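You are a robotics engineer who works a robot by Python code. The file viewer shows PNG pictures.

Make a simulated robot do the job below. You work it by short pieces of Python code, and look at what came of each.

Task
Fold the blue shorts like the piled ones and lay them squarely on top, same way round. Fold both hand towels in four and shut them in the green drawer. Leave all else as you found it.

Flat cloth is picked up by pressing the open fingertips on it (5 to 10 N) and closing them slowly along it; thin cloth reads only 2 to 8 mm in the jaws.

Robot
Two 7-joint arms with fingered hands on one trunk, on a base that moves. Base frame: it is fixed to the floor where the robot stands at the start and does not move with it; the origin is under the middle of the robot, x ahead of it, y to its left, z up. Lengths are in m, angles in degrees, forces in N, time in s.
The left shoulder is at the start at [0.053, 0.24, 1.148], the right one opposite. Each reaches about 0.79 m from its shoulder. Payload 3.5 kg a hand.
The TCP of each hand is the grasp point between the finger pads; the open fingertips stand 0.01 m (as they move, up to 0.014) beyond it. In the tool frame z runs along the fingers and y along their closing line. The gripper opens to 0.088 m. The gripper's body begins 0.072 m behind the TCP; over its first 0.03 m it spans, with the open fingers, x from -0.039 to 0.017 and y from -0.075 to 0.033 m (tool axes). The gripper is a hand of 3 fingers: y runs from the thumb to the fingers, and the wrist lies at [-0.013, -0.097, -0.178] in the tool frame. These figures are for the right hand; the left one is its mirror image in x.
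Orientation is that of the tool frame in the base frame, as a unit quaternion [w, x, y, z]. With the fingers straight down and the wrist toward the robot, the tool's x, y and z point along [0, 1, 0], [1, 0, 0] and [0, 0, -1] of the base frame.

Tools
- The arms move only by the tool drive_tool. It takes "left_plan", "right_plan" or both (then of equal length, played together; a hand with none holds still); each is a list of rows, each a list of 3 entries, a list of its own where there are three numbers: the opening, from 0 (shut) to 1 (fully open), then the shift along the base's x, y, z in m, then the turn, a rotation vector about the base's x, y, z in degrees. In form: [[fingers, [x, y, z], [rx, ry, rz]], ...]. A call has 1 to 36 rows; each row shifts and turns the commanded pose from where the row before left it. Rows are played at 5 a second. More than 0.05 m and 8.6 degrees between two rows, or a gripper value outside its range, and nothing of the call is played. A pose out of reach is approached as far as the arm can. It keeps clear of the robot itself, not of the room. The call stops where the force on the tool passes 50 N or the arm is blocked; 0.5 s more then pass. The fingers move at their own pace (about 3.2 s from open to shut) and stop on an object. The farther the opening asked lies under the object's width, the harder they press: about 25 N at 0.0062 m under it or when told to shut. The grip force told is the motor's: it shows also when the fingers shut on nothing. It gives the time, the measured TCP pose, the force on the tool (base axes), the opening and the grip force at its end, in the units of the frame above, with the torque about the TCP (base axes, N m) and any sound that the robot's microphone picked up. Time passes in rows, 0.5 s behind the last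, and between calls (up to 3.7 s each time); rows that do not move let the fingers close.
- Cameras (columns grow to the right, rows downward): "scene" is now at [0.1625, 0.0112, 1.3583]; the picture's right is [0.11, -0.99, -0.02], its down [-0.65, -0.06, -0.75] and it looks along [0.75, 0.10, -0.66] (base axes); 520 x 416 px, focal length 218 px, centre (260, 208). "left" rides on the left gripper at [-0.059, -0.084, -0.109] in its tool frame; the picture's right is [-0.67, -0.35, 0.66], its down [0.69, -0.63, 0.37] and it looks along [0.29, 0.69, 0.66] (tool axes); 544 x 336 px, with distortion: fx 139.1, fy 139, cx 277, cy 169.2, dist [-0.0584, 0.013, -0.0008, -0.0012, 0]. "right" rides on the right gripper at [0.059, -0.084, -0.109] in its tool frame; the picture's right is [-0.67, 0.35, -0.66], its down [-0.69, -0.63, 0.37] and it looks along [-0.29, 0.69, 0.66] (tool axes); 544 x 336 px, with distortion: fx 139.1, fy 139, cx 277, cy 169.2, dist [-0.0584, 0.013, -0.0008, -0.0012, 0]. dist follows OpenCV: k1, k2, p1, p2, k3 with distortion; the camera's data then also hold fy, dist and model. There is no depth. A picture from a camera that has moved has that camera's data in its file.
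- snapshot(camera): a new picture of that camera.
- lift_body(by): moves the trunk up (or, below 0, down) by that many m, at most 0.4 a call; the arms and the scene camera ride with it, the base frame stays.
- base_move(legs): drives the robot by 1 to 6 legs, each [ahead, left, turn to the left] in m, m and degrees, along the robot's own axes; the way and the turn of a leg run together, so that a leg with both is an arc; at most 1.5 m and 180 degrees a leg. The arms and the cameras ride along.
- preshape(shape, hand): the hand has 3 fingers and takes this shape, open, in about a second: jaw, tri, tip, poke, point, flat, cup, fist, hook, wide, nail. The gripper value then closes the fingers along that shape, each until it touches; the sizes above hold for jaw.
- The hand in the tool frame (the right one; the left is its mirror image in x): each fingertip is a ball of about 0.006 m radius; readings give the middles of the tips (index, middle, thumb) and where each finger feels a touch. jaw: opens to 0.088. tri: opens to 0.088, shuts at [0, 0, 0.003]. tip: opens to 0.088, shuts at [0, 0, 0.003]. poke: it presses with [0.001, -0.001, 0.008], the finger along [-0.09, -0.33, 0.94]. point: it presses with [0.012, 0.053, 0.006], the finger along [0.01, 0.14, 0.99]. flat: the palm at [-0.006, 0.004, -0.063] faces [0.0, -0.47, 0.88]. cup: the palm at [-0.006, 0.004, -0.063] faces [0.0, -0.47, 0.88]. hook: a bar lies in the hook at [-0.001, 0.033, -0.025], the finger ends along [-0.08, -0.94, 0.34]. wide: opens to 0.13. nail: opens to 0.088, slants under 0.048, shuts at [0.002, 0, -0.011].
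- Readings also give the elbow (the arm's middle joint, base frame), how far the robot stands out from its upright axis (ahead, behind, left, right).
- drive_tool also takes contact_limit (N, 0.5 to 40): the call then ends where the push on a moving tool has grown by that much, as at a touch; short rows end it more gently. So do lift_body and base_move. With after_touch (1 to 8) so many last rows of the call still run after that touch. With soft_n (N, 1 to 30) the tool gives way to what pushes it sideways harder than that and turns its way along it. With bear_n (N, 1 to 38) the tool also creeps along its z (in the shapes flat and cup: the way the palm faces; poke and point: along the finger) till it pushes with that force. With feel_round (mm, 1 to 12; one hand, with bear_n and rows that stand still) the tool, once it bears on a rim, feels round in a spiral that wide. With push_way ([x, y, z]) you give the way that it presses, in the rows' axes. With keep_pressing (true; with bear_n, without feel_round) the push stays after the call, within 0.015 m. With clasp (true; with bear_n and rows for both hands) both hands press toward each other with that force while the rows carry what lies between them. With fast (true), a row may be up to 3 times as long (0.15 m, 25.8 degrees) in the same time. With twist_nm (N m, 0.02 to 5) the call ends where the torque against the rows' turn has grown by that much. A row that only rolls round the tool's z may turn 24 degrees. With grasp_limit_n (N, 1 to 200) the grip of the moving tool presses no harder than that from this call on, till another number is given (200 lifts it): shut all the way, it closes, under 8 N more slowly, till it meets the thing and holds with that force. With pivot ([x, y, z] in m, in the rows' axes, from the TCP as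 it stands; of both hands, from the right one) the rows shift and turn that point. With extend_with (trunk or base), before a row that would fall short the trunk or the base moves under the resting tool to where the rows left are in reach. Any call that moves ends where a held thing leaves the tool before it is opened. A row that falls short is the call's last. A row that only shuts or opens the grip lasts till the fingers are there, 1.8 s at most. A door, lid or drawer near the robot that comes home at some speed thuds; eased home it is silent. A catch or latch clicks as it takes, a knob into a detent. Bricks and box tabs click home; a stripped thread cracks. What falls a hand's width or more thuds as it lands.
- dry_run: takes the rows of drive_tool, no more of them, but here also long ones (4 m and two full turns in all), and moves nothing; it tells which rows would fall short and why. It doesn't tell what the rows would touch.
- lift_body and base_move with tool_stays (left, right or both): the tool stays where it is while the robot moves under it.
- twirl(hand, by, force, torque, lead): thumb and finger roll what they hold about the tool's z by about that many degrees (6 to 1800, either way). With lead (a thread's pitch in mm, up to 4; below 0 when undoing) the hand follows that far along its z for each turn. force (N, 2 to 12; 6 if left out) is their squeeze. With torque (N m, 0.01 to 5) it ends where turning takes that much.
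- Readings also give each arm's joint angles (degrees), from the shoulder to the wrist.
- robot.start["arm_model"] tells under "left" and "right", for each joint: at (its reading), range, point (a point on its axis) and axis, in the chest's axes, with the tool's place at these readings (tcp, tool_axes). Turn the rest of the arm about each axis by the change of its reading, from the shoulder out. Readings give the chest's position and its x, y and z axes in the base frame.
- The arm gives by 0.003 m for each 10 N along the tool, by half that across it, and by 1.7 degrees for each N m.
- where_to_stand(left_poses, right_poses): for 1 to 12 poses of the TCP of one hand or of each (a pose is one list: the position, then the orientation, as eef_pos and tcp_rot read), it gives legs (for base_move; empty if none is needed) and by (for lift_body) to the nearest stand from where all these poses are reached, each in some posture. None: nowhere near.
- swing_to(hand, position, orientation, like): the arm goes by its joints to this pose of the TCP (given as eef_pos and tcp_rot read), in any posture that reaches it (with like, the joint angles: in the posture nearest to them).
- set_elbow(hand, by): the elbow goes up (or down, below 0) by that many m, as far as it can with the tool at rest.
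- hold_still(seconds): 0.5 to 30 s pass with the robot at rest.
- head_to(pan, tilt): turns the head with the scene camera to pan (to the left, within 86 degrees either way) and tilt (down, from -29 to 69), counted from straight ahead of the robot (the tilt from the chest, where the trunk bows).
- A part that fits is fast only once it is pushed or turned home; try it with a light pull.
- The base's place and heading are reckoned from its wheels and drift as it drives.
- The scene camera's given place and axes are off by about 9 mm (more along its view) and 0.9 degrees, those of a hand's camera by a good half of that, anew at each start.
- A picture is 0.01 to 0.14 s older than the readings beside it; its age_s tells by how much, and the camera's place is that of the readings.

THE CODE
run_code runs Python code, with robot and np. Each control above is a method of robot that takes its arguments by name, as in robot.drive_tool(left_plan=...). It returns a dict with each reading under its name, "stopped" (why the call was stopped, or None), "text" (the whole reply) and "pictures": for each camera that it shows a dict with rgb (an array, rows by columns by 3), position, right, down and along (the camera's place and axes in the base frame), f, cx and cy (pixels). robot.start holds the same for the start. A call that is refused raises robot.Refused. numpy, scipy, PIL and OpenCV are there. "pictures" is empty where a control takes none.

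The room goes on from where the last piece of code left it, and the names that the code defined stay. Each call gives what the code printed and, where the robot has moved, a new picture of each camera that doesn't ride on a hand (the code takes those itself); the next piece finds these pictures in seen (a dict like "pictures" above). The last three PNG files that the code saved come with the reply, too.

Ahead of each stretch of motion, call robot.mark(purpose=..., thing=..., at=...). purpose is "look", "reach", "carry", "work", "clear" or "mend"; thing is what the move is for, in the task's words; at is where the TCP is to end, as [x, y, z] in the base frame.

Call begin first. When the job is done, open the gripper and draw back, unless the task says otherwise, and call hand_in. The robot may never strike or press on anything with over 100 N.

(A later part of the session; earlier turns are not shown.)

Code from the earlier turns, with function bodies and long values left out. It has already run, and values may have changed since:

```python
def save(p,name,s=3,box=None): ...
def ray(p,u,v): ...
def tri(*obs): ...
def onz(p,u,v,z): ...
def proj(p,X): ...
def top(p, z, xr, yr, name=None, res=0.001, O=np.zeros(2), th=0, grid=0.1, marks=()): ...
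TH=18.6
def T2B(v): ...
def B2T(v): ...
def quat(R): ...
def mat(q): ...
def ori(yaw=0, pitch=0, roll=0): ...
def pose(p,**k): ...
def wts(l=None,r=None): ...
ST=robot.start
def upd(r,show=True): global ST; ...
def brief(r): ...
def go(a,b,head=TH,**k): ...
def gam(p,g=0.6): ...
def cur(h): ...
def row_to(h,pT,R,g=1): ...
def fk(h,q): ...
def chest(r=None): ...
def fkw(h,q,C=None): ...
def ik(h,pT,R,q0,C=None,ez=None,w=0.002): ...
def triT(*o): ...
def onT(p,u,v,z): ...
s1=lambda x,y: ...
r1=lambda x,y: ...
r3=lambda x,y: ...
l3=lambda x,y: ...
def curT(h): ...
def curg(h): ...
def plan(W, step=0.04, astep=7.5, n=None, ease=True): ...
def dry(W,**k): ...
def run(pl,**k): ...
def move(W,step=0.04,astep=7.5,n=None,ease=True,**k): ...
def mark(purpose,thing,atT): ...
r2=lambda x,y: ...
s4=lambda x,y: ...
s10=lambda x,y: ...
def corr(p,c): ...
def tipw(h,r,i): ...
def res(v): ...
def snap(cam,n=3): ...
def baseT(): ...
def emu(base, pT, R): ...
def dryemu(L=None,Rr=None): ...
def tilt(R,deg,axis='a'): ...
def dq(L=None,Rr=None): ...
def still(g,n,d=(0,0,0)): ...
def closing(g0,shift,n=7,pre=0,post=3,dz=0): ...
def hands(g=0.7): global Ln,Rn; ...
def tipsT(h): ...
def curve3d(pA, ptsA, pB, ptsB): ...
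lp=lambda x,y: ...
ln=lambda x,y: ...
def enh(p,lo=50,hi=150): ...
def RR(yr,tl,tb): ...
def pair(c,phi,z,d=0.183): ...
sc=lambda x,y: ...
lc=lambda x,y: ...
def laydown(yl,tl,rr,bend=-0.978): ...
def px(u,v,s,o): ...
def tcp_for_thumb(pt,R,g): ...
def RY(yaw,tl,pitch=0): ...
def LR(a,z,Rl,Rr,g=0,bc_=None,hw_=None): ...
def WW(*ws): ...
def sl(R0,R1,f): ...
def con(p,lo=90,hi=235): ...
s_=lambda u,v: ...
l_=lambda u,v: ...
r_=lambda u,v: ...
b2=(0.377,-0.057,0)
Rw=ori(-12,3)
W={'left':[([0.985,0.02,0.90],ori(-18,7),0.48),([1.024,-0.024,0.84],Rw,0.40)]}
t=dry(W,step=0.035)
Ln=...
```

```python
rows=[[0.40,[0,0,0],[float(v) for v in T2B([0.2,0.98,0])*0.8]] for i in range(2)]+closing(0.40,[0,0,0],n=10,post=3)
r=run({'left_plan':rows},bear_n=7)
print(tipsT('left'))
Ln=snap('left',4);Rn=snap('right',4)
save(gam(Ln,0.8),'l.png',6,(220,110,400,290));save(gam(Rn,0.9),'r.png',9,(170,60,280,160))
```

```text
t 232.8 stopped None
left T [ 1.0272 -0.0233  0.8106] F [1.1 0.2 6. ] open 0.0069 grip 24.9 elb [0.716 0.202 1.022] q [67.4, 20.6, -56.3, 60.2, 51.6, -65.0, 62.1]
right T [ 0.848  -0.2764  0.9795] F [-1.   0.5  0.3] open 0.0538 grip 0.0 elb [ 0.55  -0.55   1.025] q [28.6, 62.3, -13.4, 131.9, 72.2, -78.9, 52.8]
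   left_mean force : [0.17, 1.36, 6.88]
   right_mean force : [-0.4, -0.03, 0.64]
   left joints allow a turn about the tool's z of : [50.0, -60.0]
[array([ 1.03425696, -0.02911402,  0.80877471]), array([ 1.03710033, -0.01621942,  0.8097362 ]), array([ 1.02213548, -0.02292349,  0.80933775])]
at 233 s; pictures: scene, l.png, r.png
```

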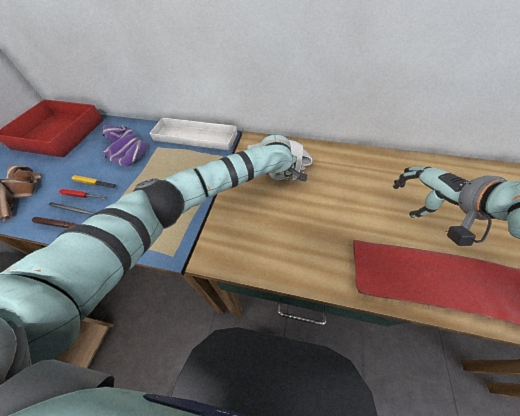

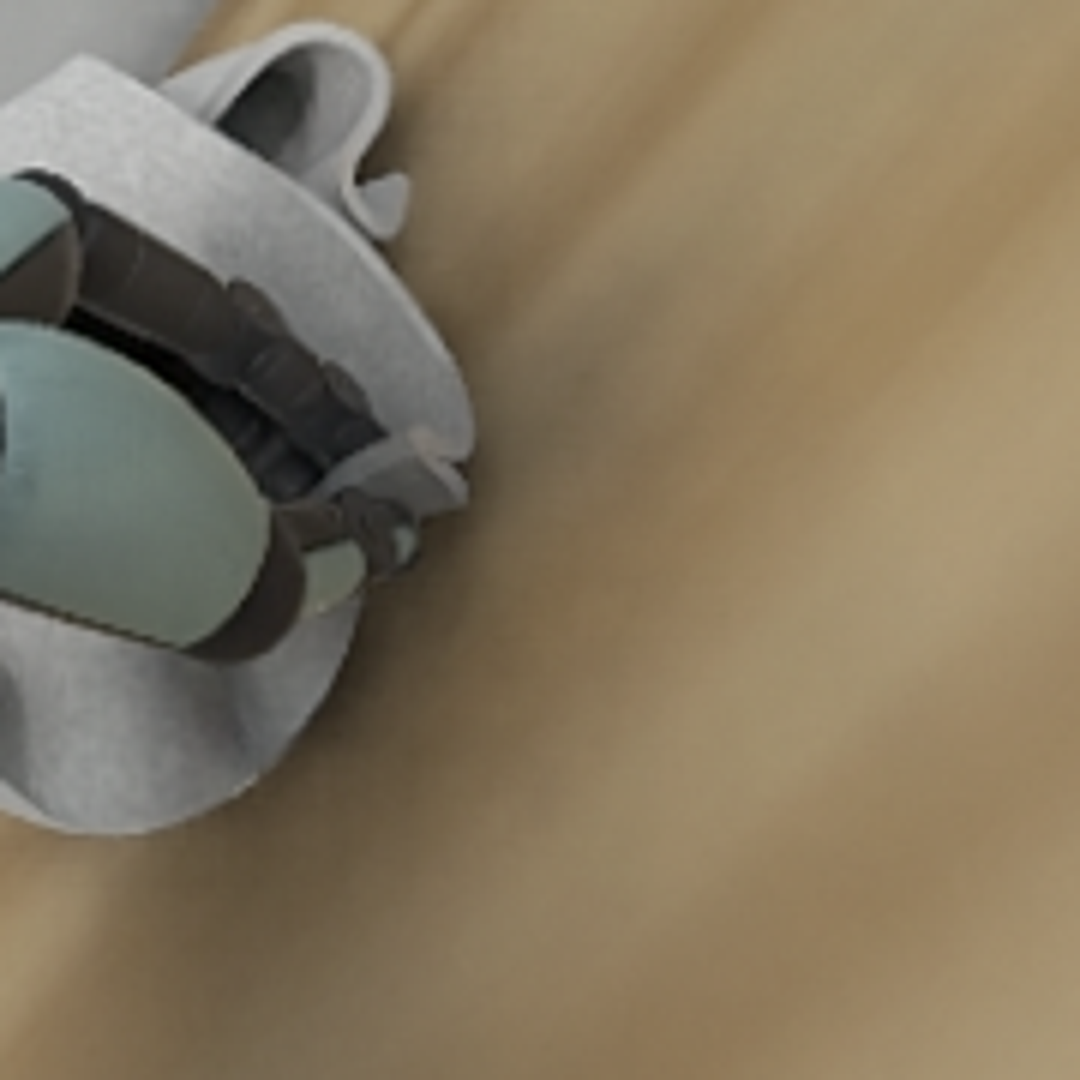

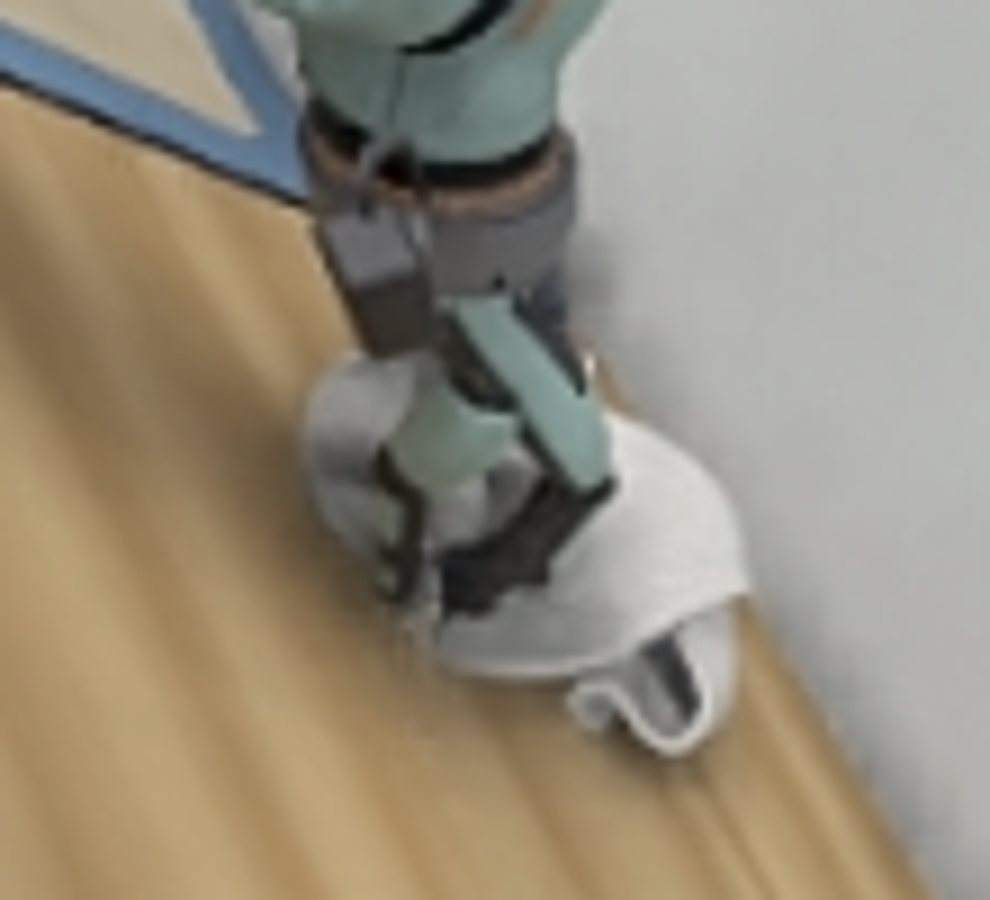

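```python
W={'left':[([1.00,-0.024,0.90],RY(-10,-10,3),0),([0.92,-0.025,1.10],RY(-5,-40),0),([0.85,-0.027,1.30],RY(0,-65),0)],
   'right':[([0.84,-0.275,0.98],RR(20,12,-12),0.65),([0.82,-0.272,0.985],RR(10,38,-10),0.65),([0.80,-0.27,0.99],RR(0,60,-10),0.65)]}
t=dry(W,step=0.03)
if t.startswith('every'):
    mark('carry','white hand towel',[0.85,-0.027,1.30]);move(W,step=0.03)
    Ln=snap('left',2);Rn=snap('right',2);S=snap('scene',2)
    save(gam(Ln,1),'l.png',2.5);save(gam(Rn,1),'r.png',2.5);save(gam(S,1),'s.png',2.5)
```

```text
20 rows: every row is in reach
t 237.7 stopped None
left T [ 0.8502 -0.0264  1.2964] F [ 0.3  0.8 -2.5] open 0.0064 grip 25.2 elb [0.701 0.342 1.164] q [80.5, 53.3, -20.6, 114.9, 99.1, -81.9, 123.5]
right T [ 0.8004 -0.2694  0.9894] F [ 1.5 -1.6 -1.4] open 0.0577 grip 0.0 elb [ 0.439 -0.531  0.954] q [1.9, 49.7, 7.0, 128.7, 95.8, -51.4, 51.5]
   left joints allow a turn about the tool's z of : [140.0, -80.0]
   right joints allow a turn about the tool's z of : [140.0, -90.0]
at 238 s; pictures: scene, l.png, r.png, s.png
```

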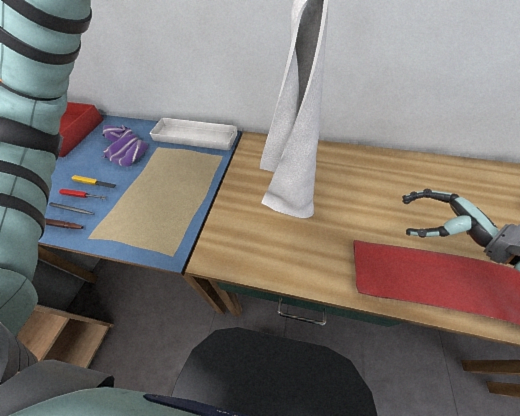

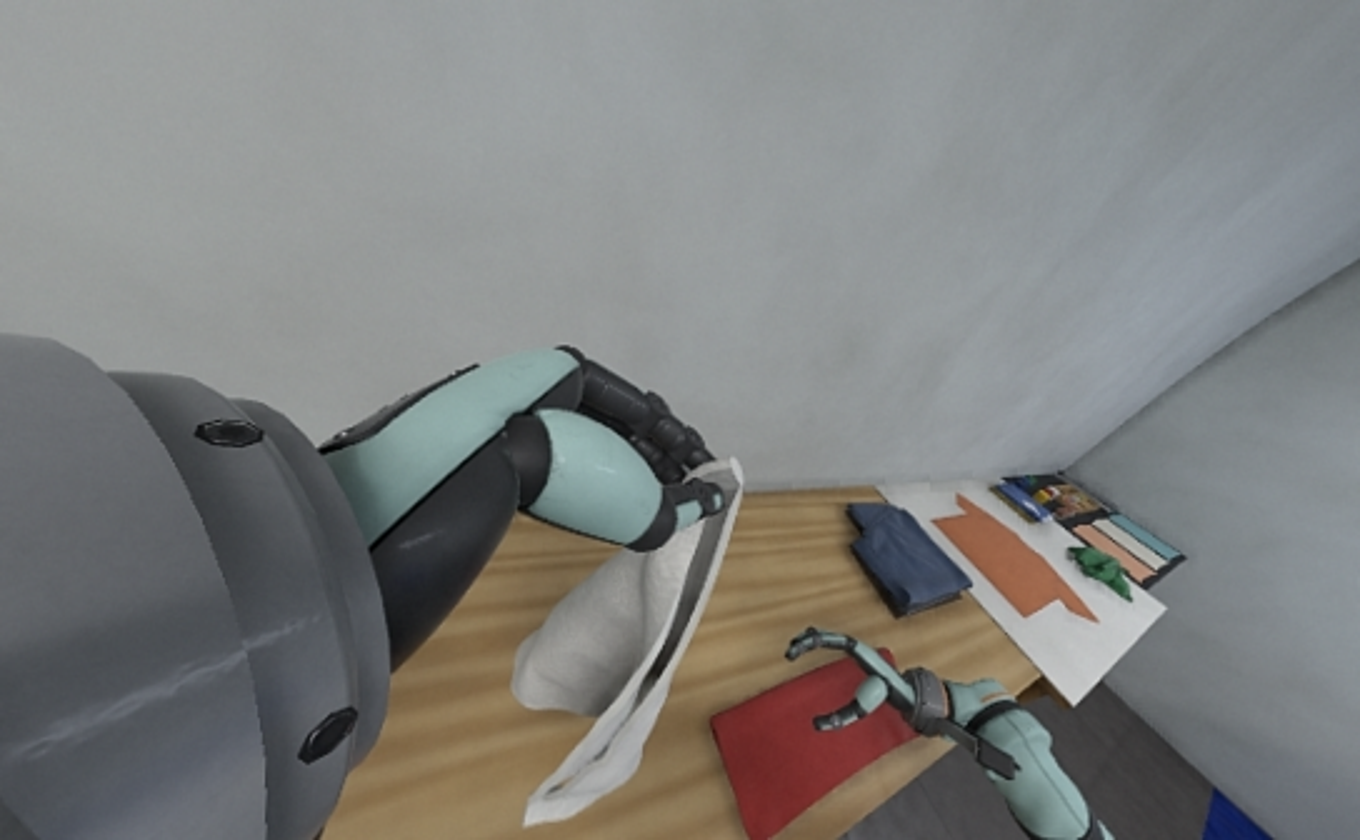

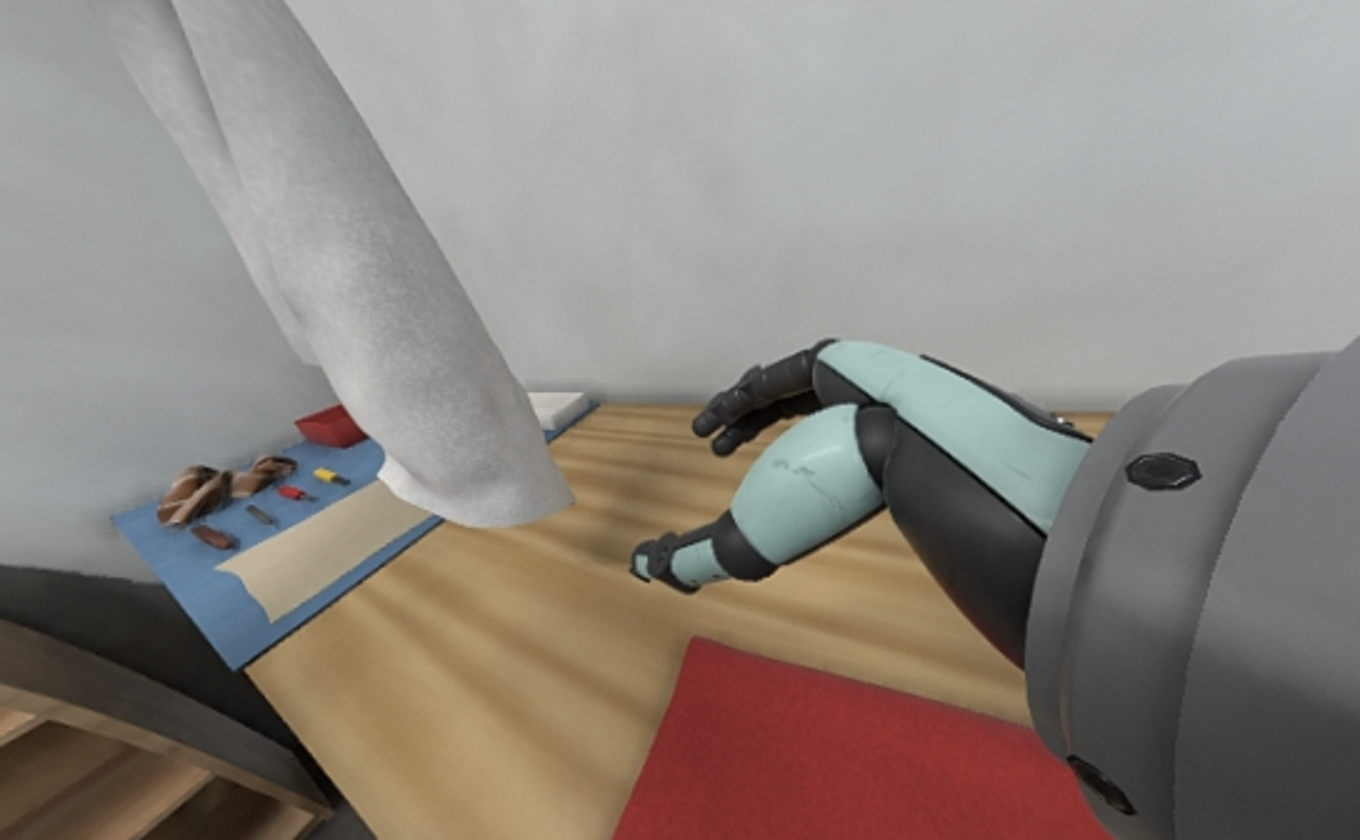

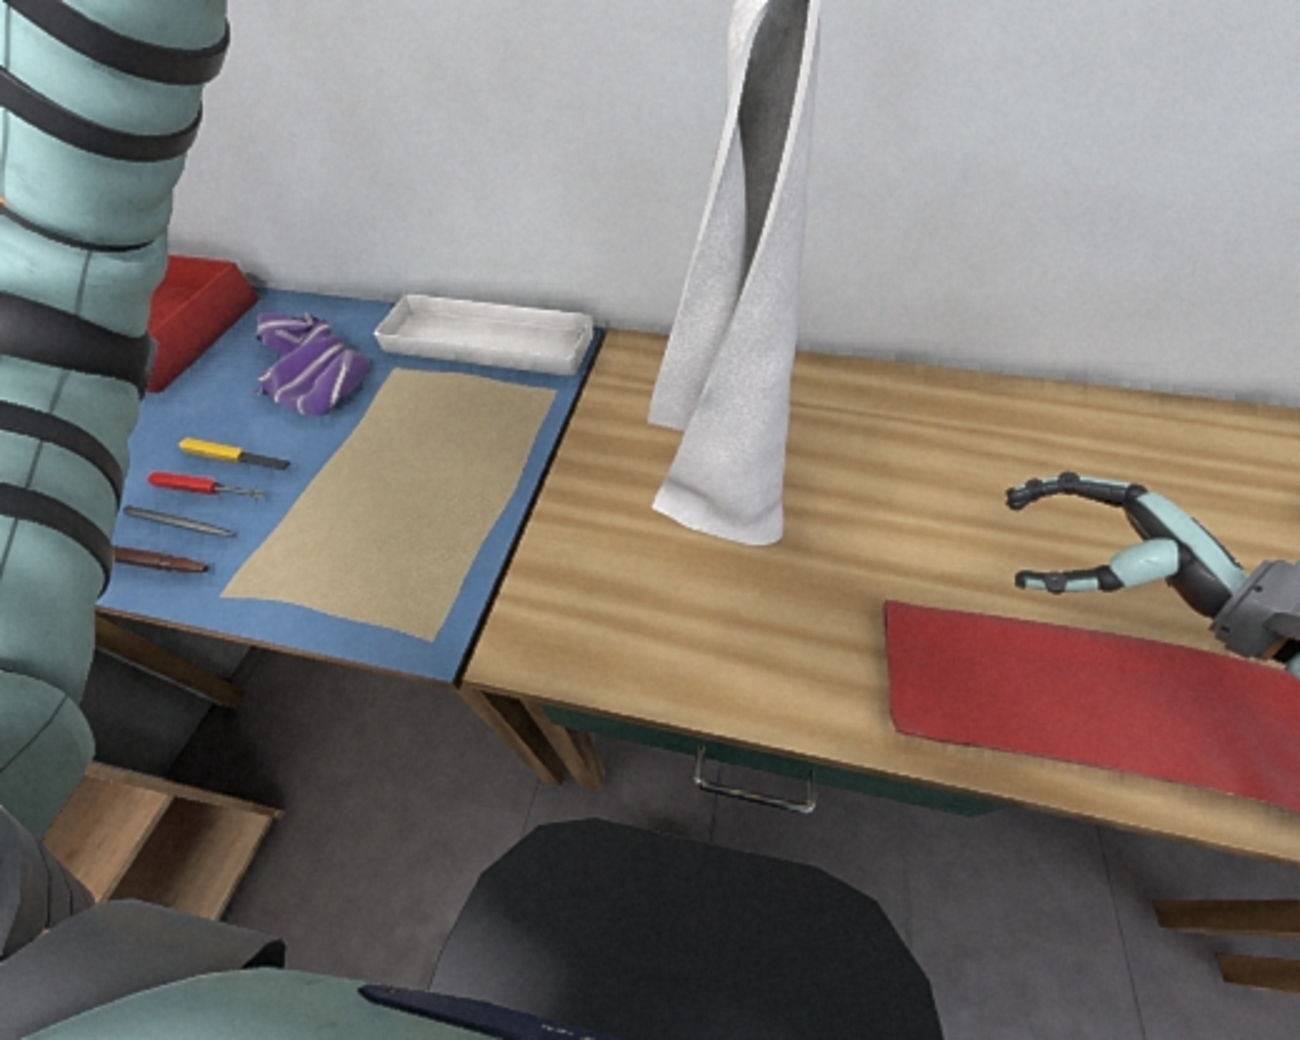

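```python
Ln=snap('left',5);Rn=snap('right',5);S=snap('scene',5)
save(con(Ln,40,220),'l.png',7,(190,170,320,336));save(con(Rn,60,230),'r.png',7,(90,70,250,230));save(con(S,60,240),'s.png',7,(245,80,345,230))
```

```text
at 242 s; pictures: l.png, r.png, s.png
```

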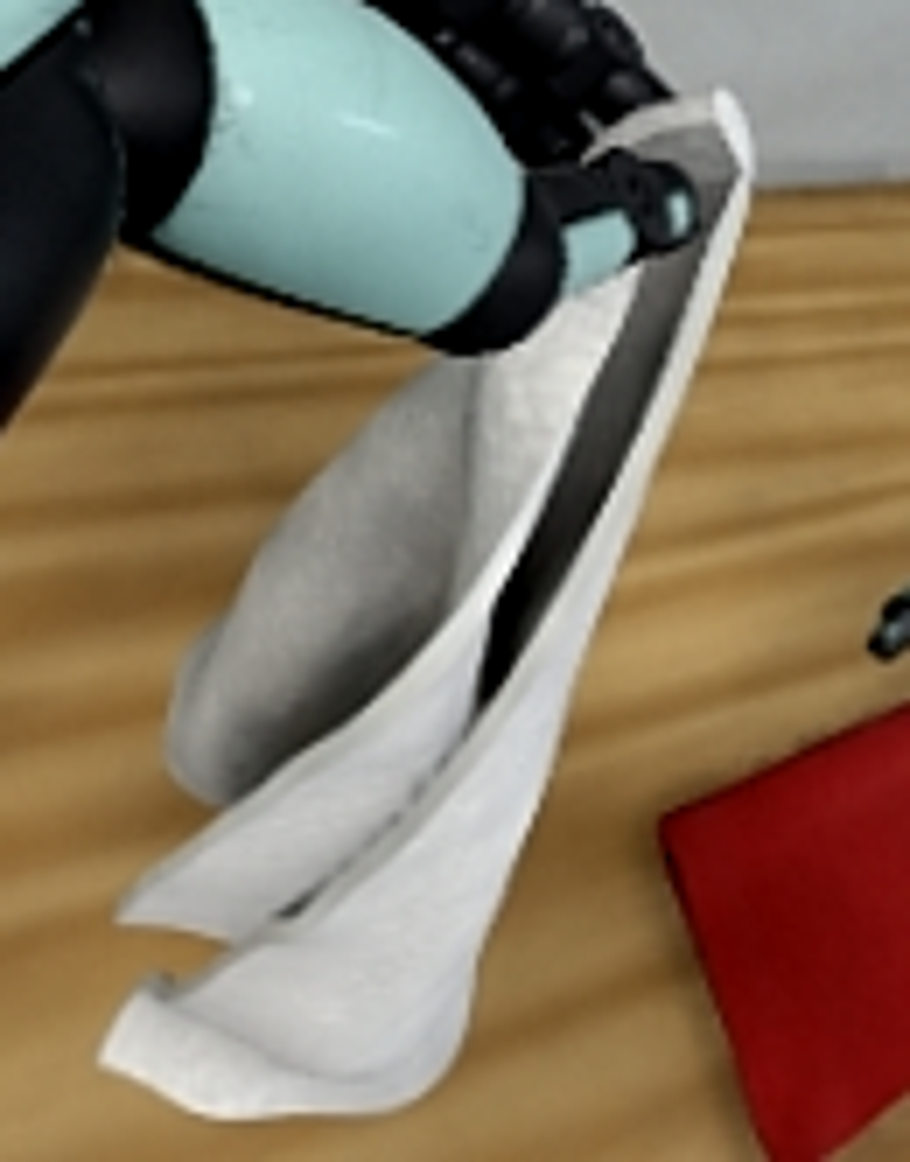

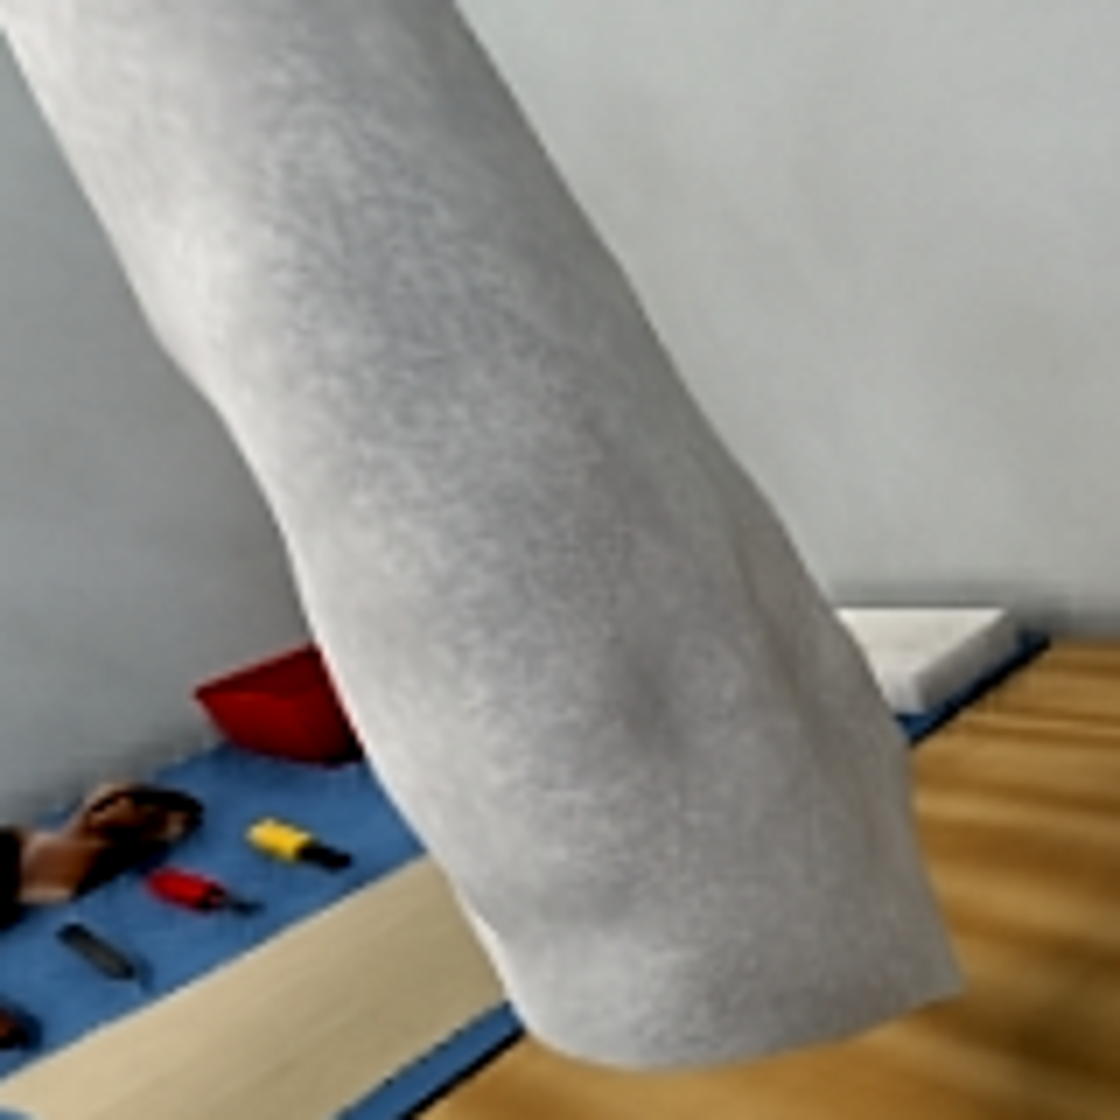

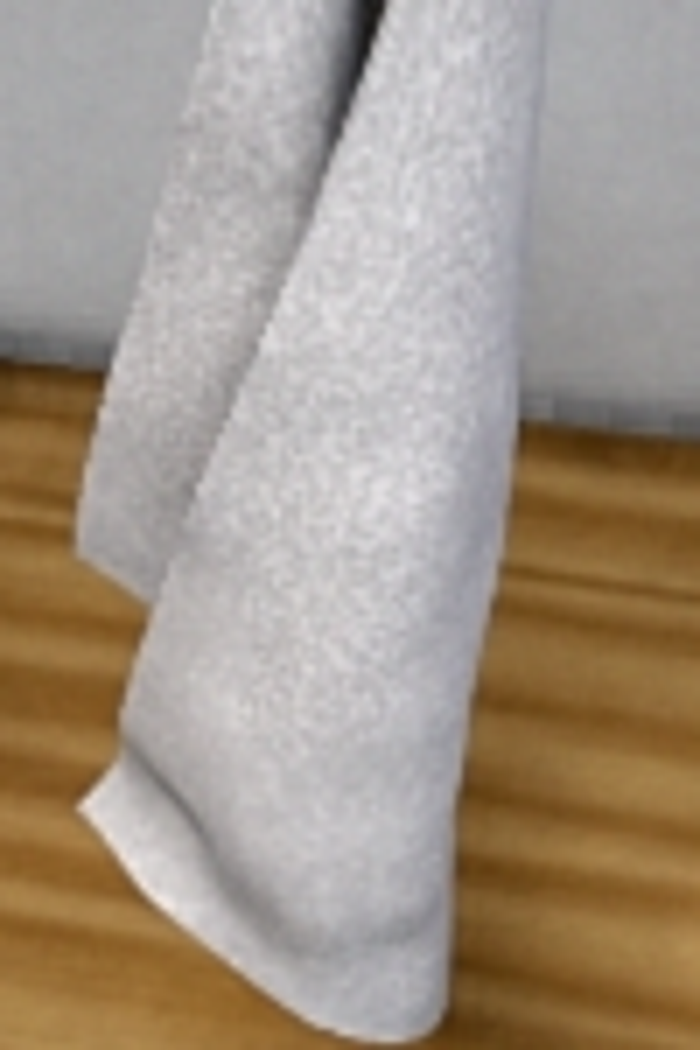

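```python
r_=lambda u,v:(Rn,*px(u,v,7,(90,70)));s_=lambda u,v:(S,*px(u,v,7,(245,80)));l_=lambda u,v:(Ln,*px(u,v,7,(190,170)))
print('long corner',triT(l_(100,1060),s_(78,808)))
print('crease',triT(l_(155,985),s_(120,745)))
print('short corner',triT(l_(115,920),s_(76,553)))
print('hem');curve3d(S,[px(u,v,7,(245,80)) for u,v in ((130,890),(230,970),(330,1030),(420,1038))],Ln,[px(u,v,7,(190,170)) for u,v in ((100,1060),(160,1095),(220,1118),(300,1113),(400,1110),(450,1075))])
print('lowest?',onT(*r_(965,995),0.85),onT(*r_(965,995),0.88))
print(B2T(Ln['position']))
```

```text
long corner (array([0.8151, 0.0331, 0.9637]), [0.0015, 0.0015])
crease (array([0.8236, 0.0204, 0.9868]), [0.002, 0.002])
short corner (array([0.8297, 0.0326, 1.0564]), [0.0018, 0.0018])
hem
(array([0.8066, 0.0168, 0.9346]), [0.0, 0.0])
(array([ 0.7898, -0.019 ,  0.9213]), [0.0001, 0.0001])
(array([ 0.779 , -0.0536,  0.9112]), [0.0002, 0.0002])
(array([ 0.7801, -0.0798,  0.9109]), [0.0029, 0.0029])
lowest? [ 0.8743 -0.077   0.85  ] [ 0.8517 -0.1109  0.88  ]
[0.77376639 0.04271119 1.3876308 ]
at 242 s; pictures: none, as the robot has not moved
```

```python
for ax in ((0.95,-0.03),(0.97,-0.10),(1.0,-0.05),(0.92,-0.12)):
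    out=[]
    for ps in (80,95,110):
        out.append('L%d %s'%(ps,dq([(b2,[0.9,-0.04,1.30],RY(45,-65)),(b2,[ax[0],ax[1],1.30],RY(ps,-65))])))
    for ps in (-60,-75,-90):
        R=RY(ps,90);P=np.array([ax[0]-0.028,ax[1]-0.037,0.975]);pre=P-0.06*B2T(R[:,2])
        out.append('R%d %s'%(ps,dq(None,[(b2,pre,R),(b2,P,R)])))
    print(ax,out)
```

```text
(0.95, -0.03) ['L80 ok', "L95 l r2 robot's body 0.009", "L110 l r2 robot's body 0.021", 'R-60 ok', 'R-75 ok', 'R-90 ok']
(0.97, -0.1) ["L80 l r2 robot's body 0.009", "L95 l r2 robot's body 0.034", "L110 l r2 robot's body 0.048", 'R-60 ok', 'R-75 ok', 'R-90 ok']
(1.0, -0.05) ['L80 ok', "L95 l r2 robot's body 0.015", "L110 l r2 robot's body 0.038", 'R-60 ok', 'R-75 ok', 'R-90 ok']
(0.92, -0.12) ["L80 l r2 robot's body 0.029", "L95 l r2 robot's body 0.042", "L110 l r2 robot's body 0.05", 'R-60 ok', 'R-75 ok', 'R-90 ok']
at 244 s; pictures: scene
```

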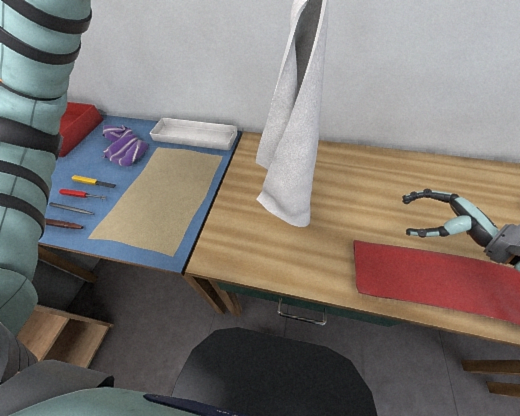

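```python
Rc=RY(-82,90)
W={'left':[([0.88,-0.02,1.30],RY(30,-65),0),([0.925,-0.01,1.30],RY(62,-65),0),([0.96,0.0,1.30],RY(90,-65),0)],
   'right':[([0.81,-0.25,0.985],RY(-25,72),0.65),([0.82,-0.17,0.98],RY(-55,84),0.65),([0.83,-0.08,0.975],Rc,0.65)]}
t=dry(W,step=0.03,astep=4.5)
W2={'right':W['right']+[([0.93,-0.035,0.975],Rc,0.6)],'left':W['left']+[W['left'][-1]]}
t2=dry(W2,step=0.03,astep=4.5)
if t.startswith('every') and t2.startswith('every'):
    mark('reach','white hand towel',[0.83,-0.08,0.975]);move(W,step=0.03,astep=4.5)
    Ln=snap('left',2);Rn=snap('right',2);S=snap('scene',2)
    save(gam(Ln,1),'l.png',2.5);save(gam(Rn,1),'r.png',2.5);save(gam(S,1),'s.png',2.5)
```

```text
23 rows: every row is in reach
27 rows: every row is in reach
t 250.5 stopped None
left T [9.5970e-01 3.0000e-04 1.3003e+00] F [ 1.   0.7 -1.4] open 0.0037 grip 25.0 elb [0.718 0.043 1.124] q [91.4, -7.2, -7.3, 82.6, 16.2, -158.3, 173.5]
right T [ 0.8303 -0.0794  0.9756] F [-3.9 -0.8 -0.7] open 0.058 grip 0.1 elb [ 0.534 -0.258  0.866] q [25.7, -1.4, -55.7, 106.2, 60.7, 119.6, -66.6]
   left joints allow a turn about the tool's z of : [360.0, 0.0]
   right joints allow a turn about the tool's z of : [140.0, -170.0]
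at 251 s; pictures: scene, l.png, r.png, s.png
```

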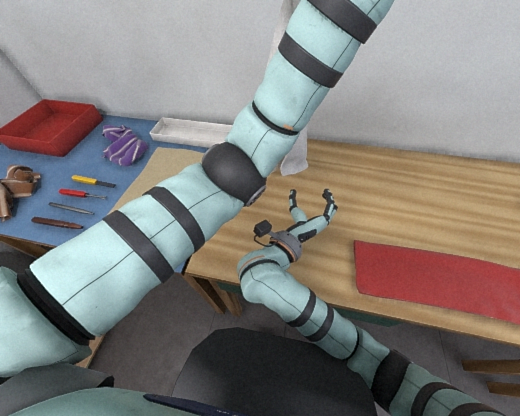

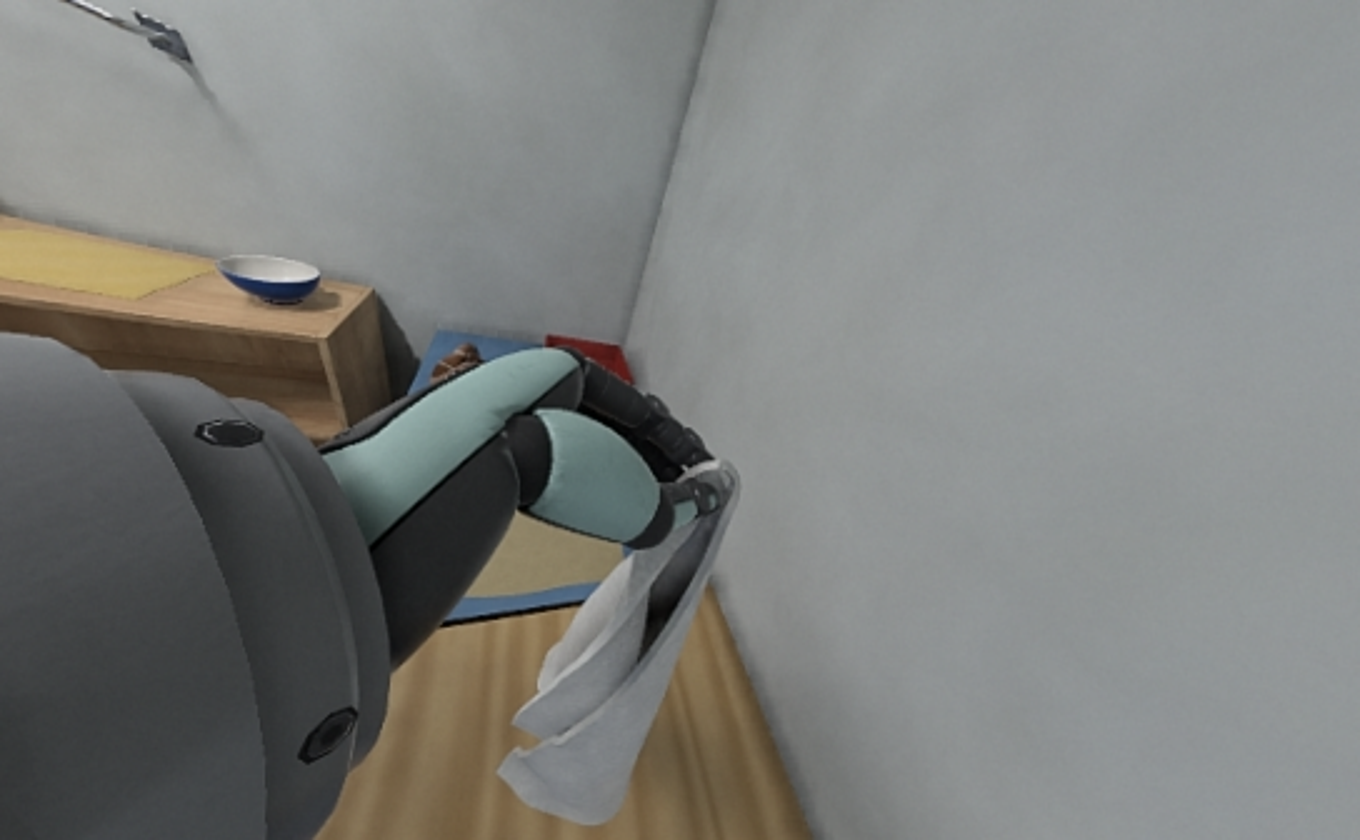

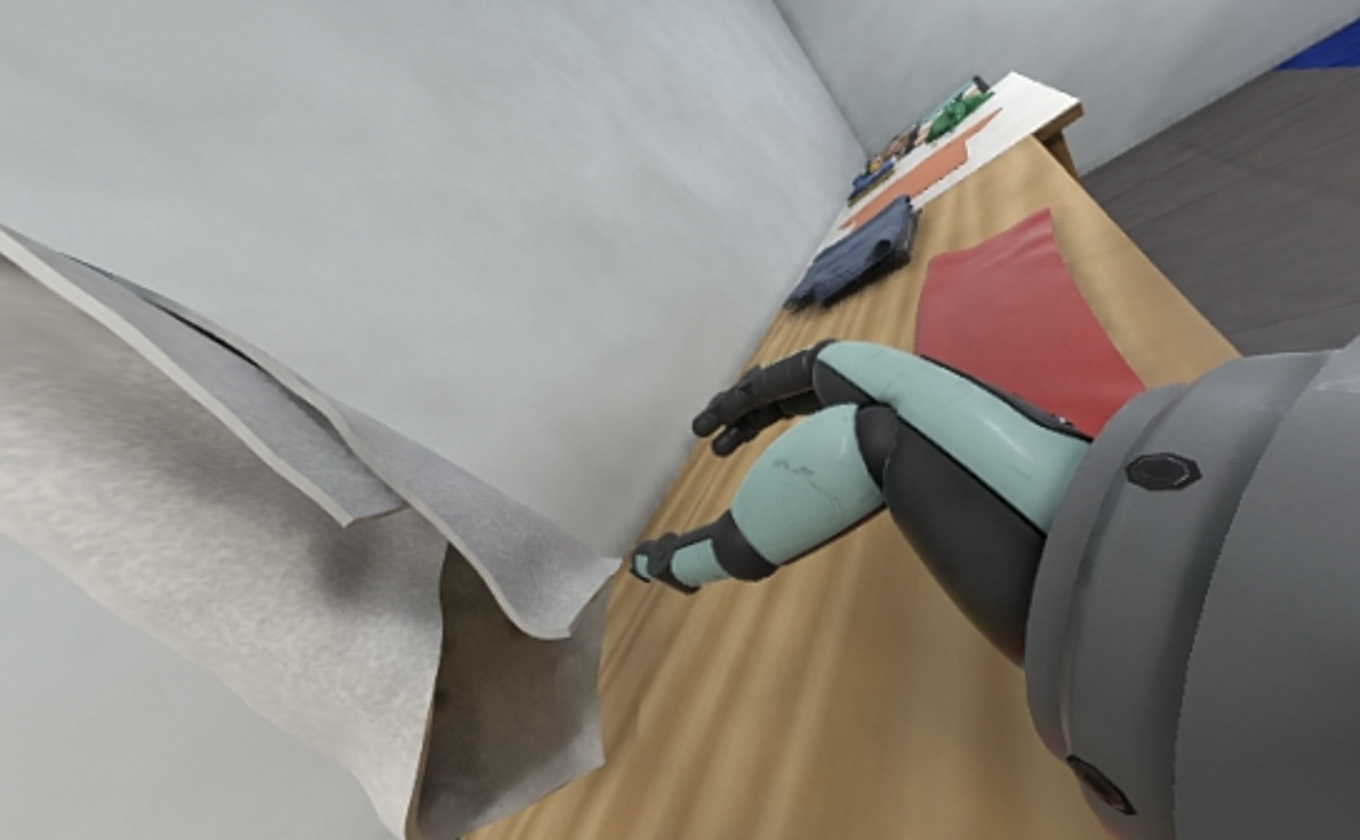

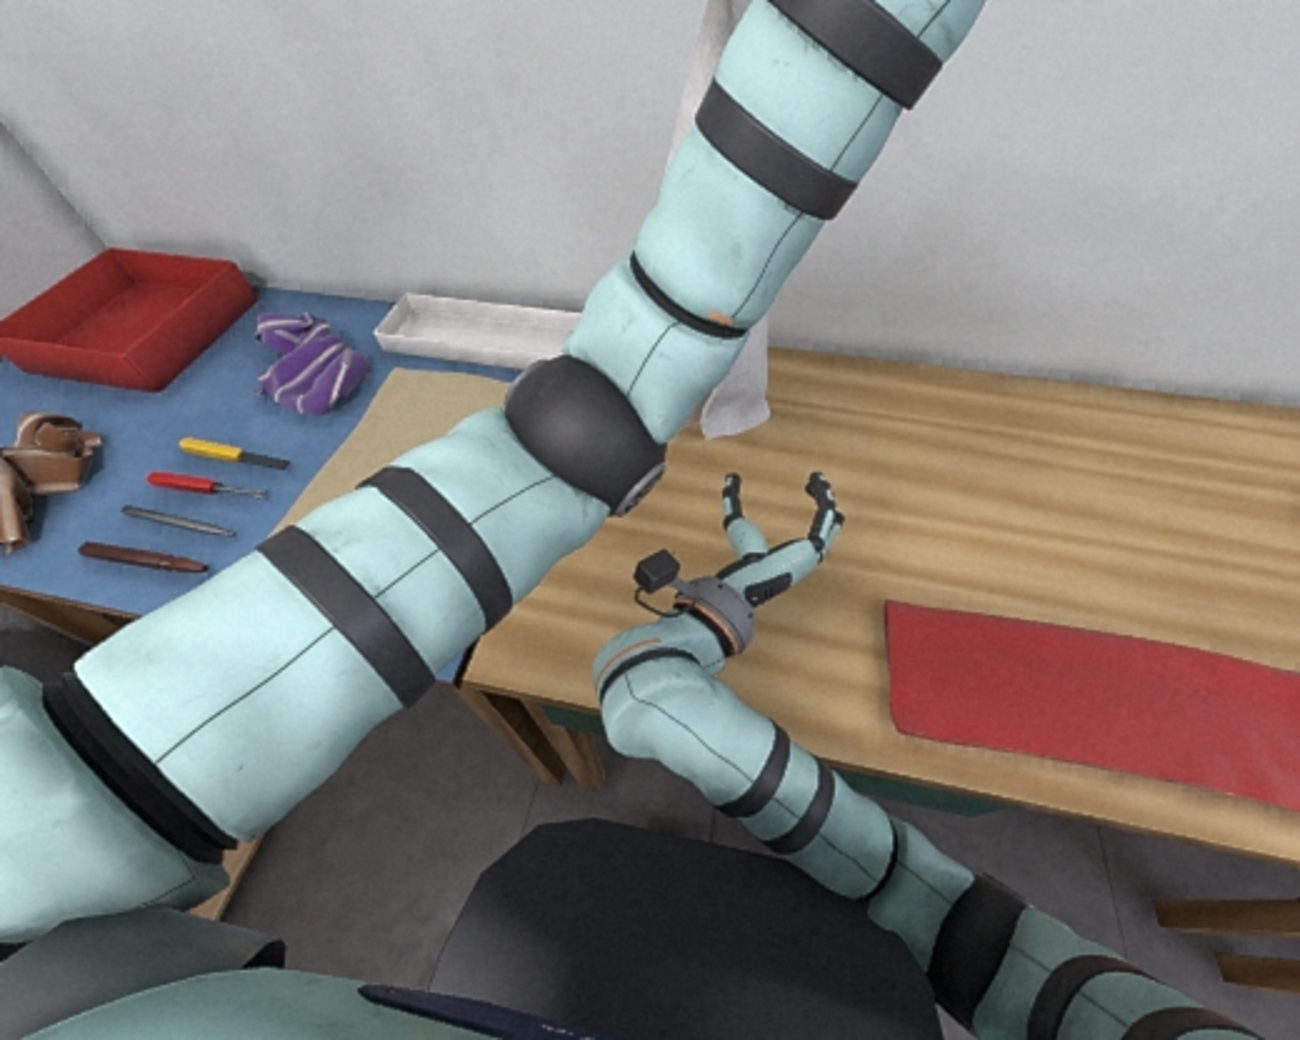

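```python
Ln=snap('left',3);Rn=snap('right',3);S=snap('scene',3)
save(con(Ln,30,200),'l.png',7,(170,170,320,336));save(con(Rn,30,220),'r.png',5,(100,130,320,336));save(con(S,60,240),'s.png',10,(255,120,345,215))
```

```text
at 254 s; pictures: l.png, r.png, s.png
```

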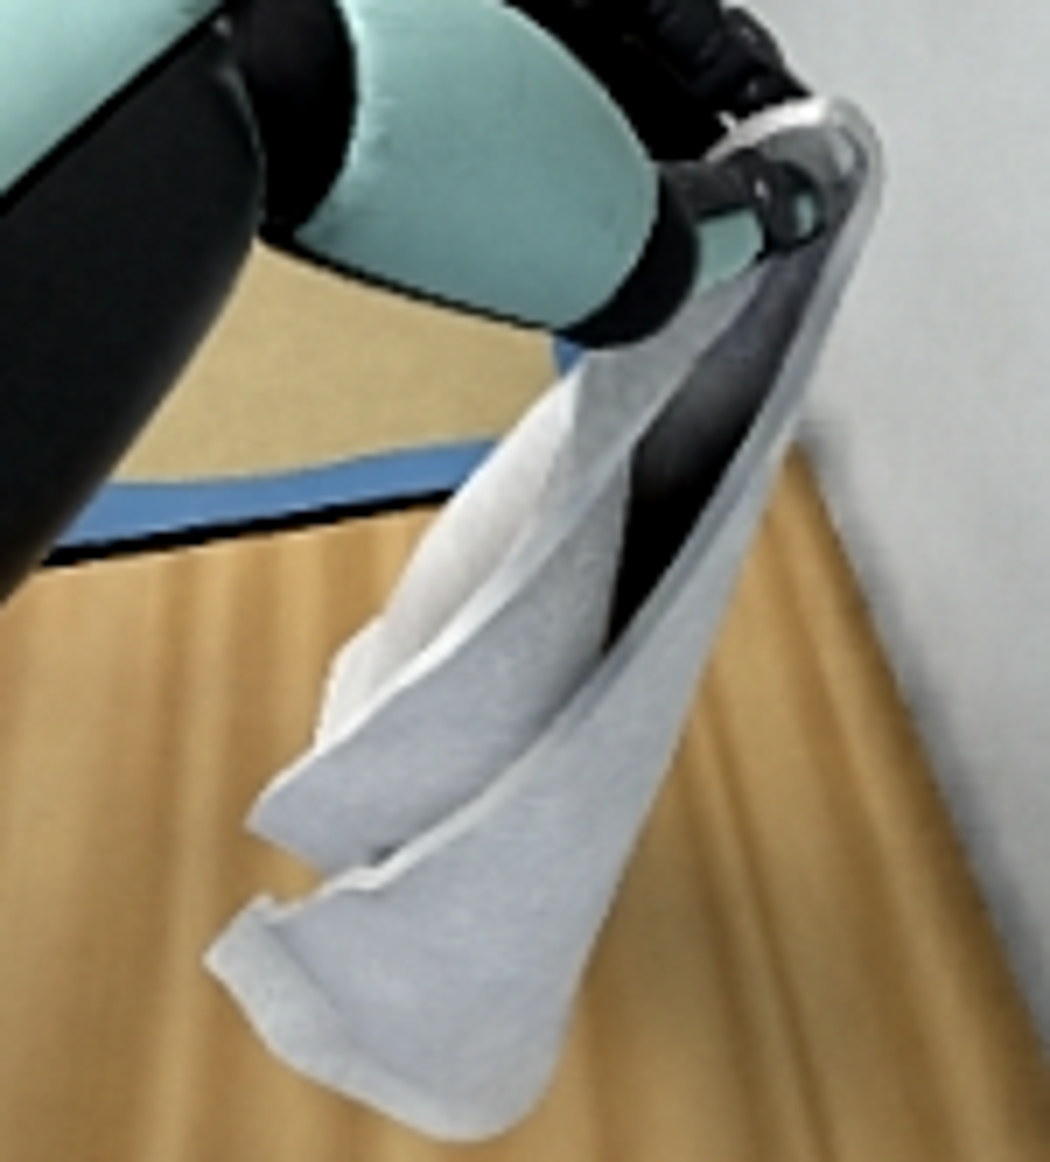

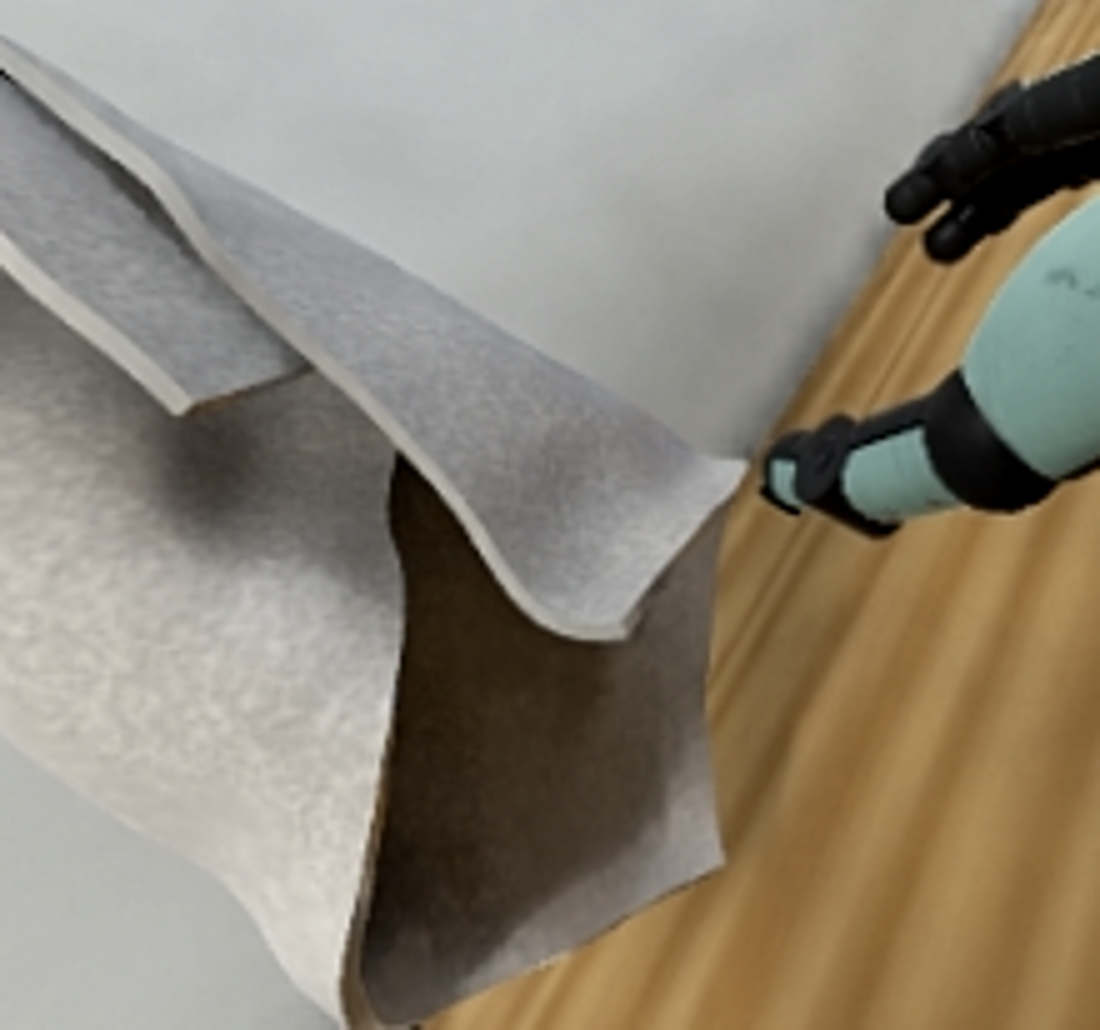

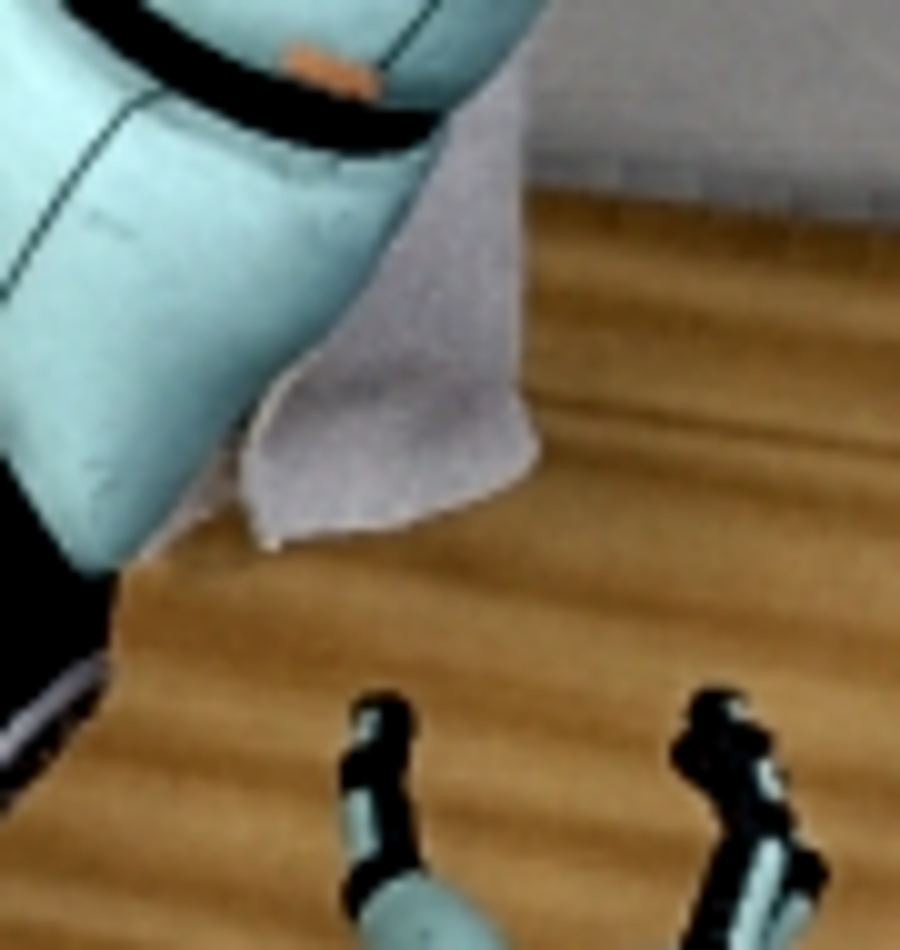

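```python
r_=lambda u,v:(Rn,*px(u,v,5,(100,130)));s_=lambda u,v:(S,*px(u,v,10,(255,120)));l_=lambda u,v:(Ln,*px(u,v,7,(170,170)))
print('corner',triT(l_(205,958),s_(268,548),r_(628,635)))
print('crease',triT(l_(262,902),s_(247,455),r_(540,620)))
print('short',triT(l_(248,825),r_(180,412)))
print('edge');curve3d(Rn,[px(u,v,5,(100,130)) for u,v in ((480,540),(410,445),(300,345))],Ln,[px(u,v,7,(170,170)) for u,v in ((262,902),(285,910),(330,890),(375,880),(430,840),(520,765),(600,670))])
print('hem');curve3d(Rn,[px(u,v,5,(100,130)) for u,v in ((660,570),(700,520),(745,465))],Ln,[px(u,v,7,(170,170)) for u,v in ((205,958),(240,1010),(290,1065),(370,1110),(450,1140),(520,1120))])
print(tipsT('right'))
```

```text
corner (array([ 0.8918, -0.0112,  0.9594]), [0.0036, 0.0017, 0.0022])
crease (array([ 0.9072, -0.0043,  0.9737]), [0.0028, 0.0009, 0.0023])
short (array([ 0.9012, -0.0019,  1.0575]), [0.0019, 0.0019])
edge
(array([ 0.9138, -0.0113,  0.9953]), [0.0019, 0.0019])
(array([ 0.912 , -0.0175,  1.022 ]), [0.0035, 0.0035])
(array([ 0.9101, -0.0219,  1.0532]), [0.0025, 0.0025])
hem
(array([ 0.9064, -0.0286,  0.9558]), [0.0, 0.0])
(array([ 0.9247, -0.0461,  0.9463]), [0.0, 0.0])
(array([ 0.9676, -0.0739,  0.9258]), [0.0025, 0.0025])
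[array([ 0.8397193 , -0.11204448,  0.9802    ]), array([ 0.83781022, -0.11211802,  0.9669    ]), array([ 0.82834786, -0.044476  ,  0.975     ])]
at 254 s; pictures: none, as the robot has not moved
```

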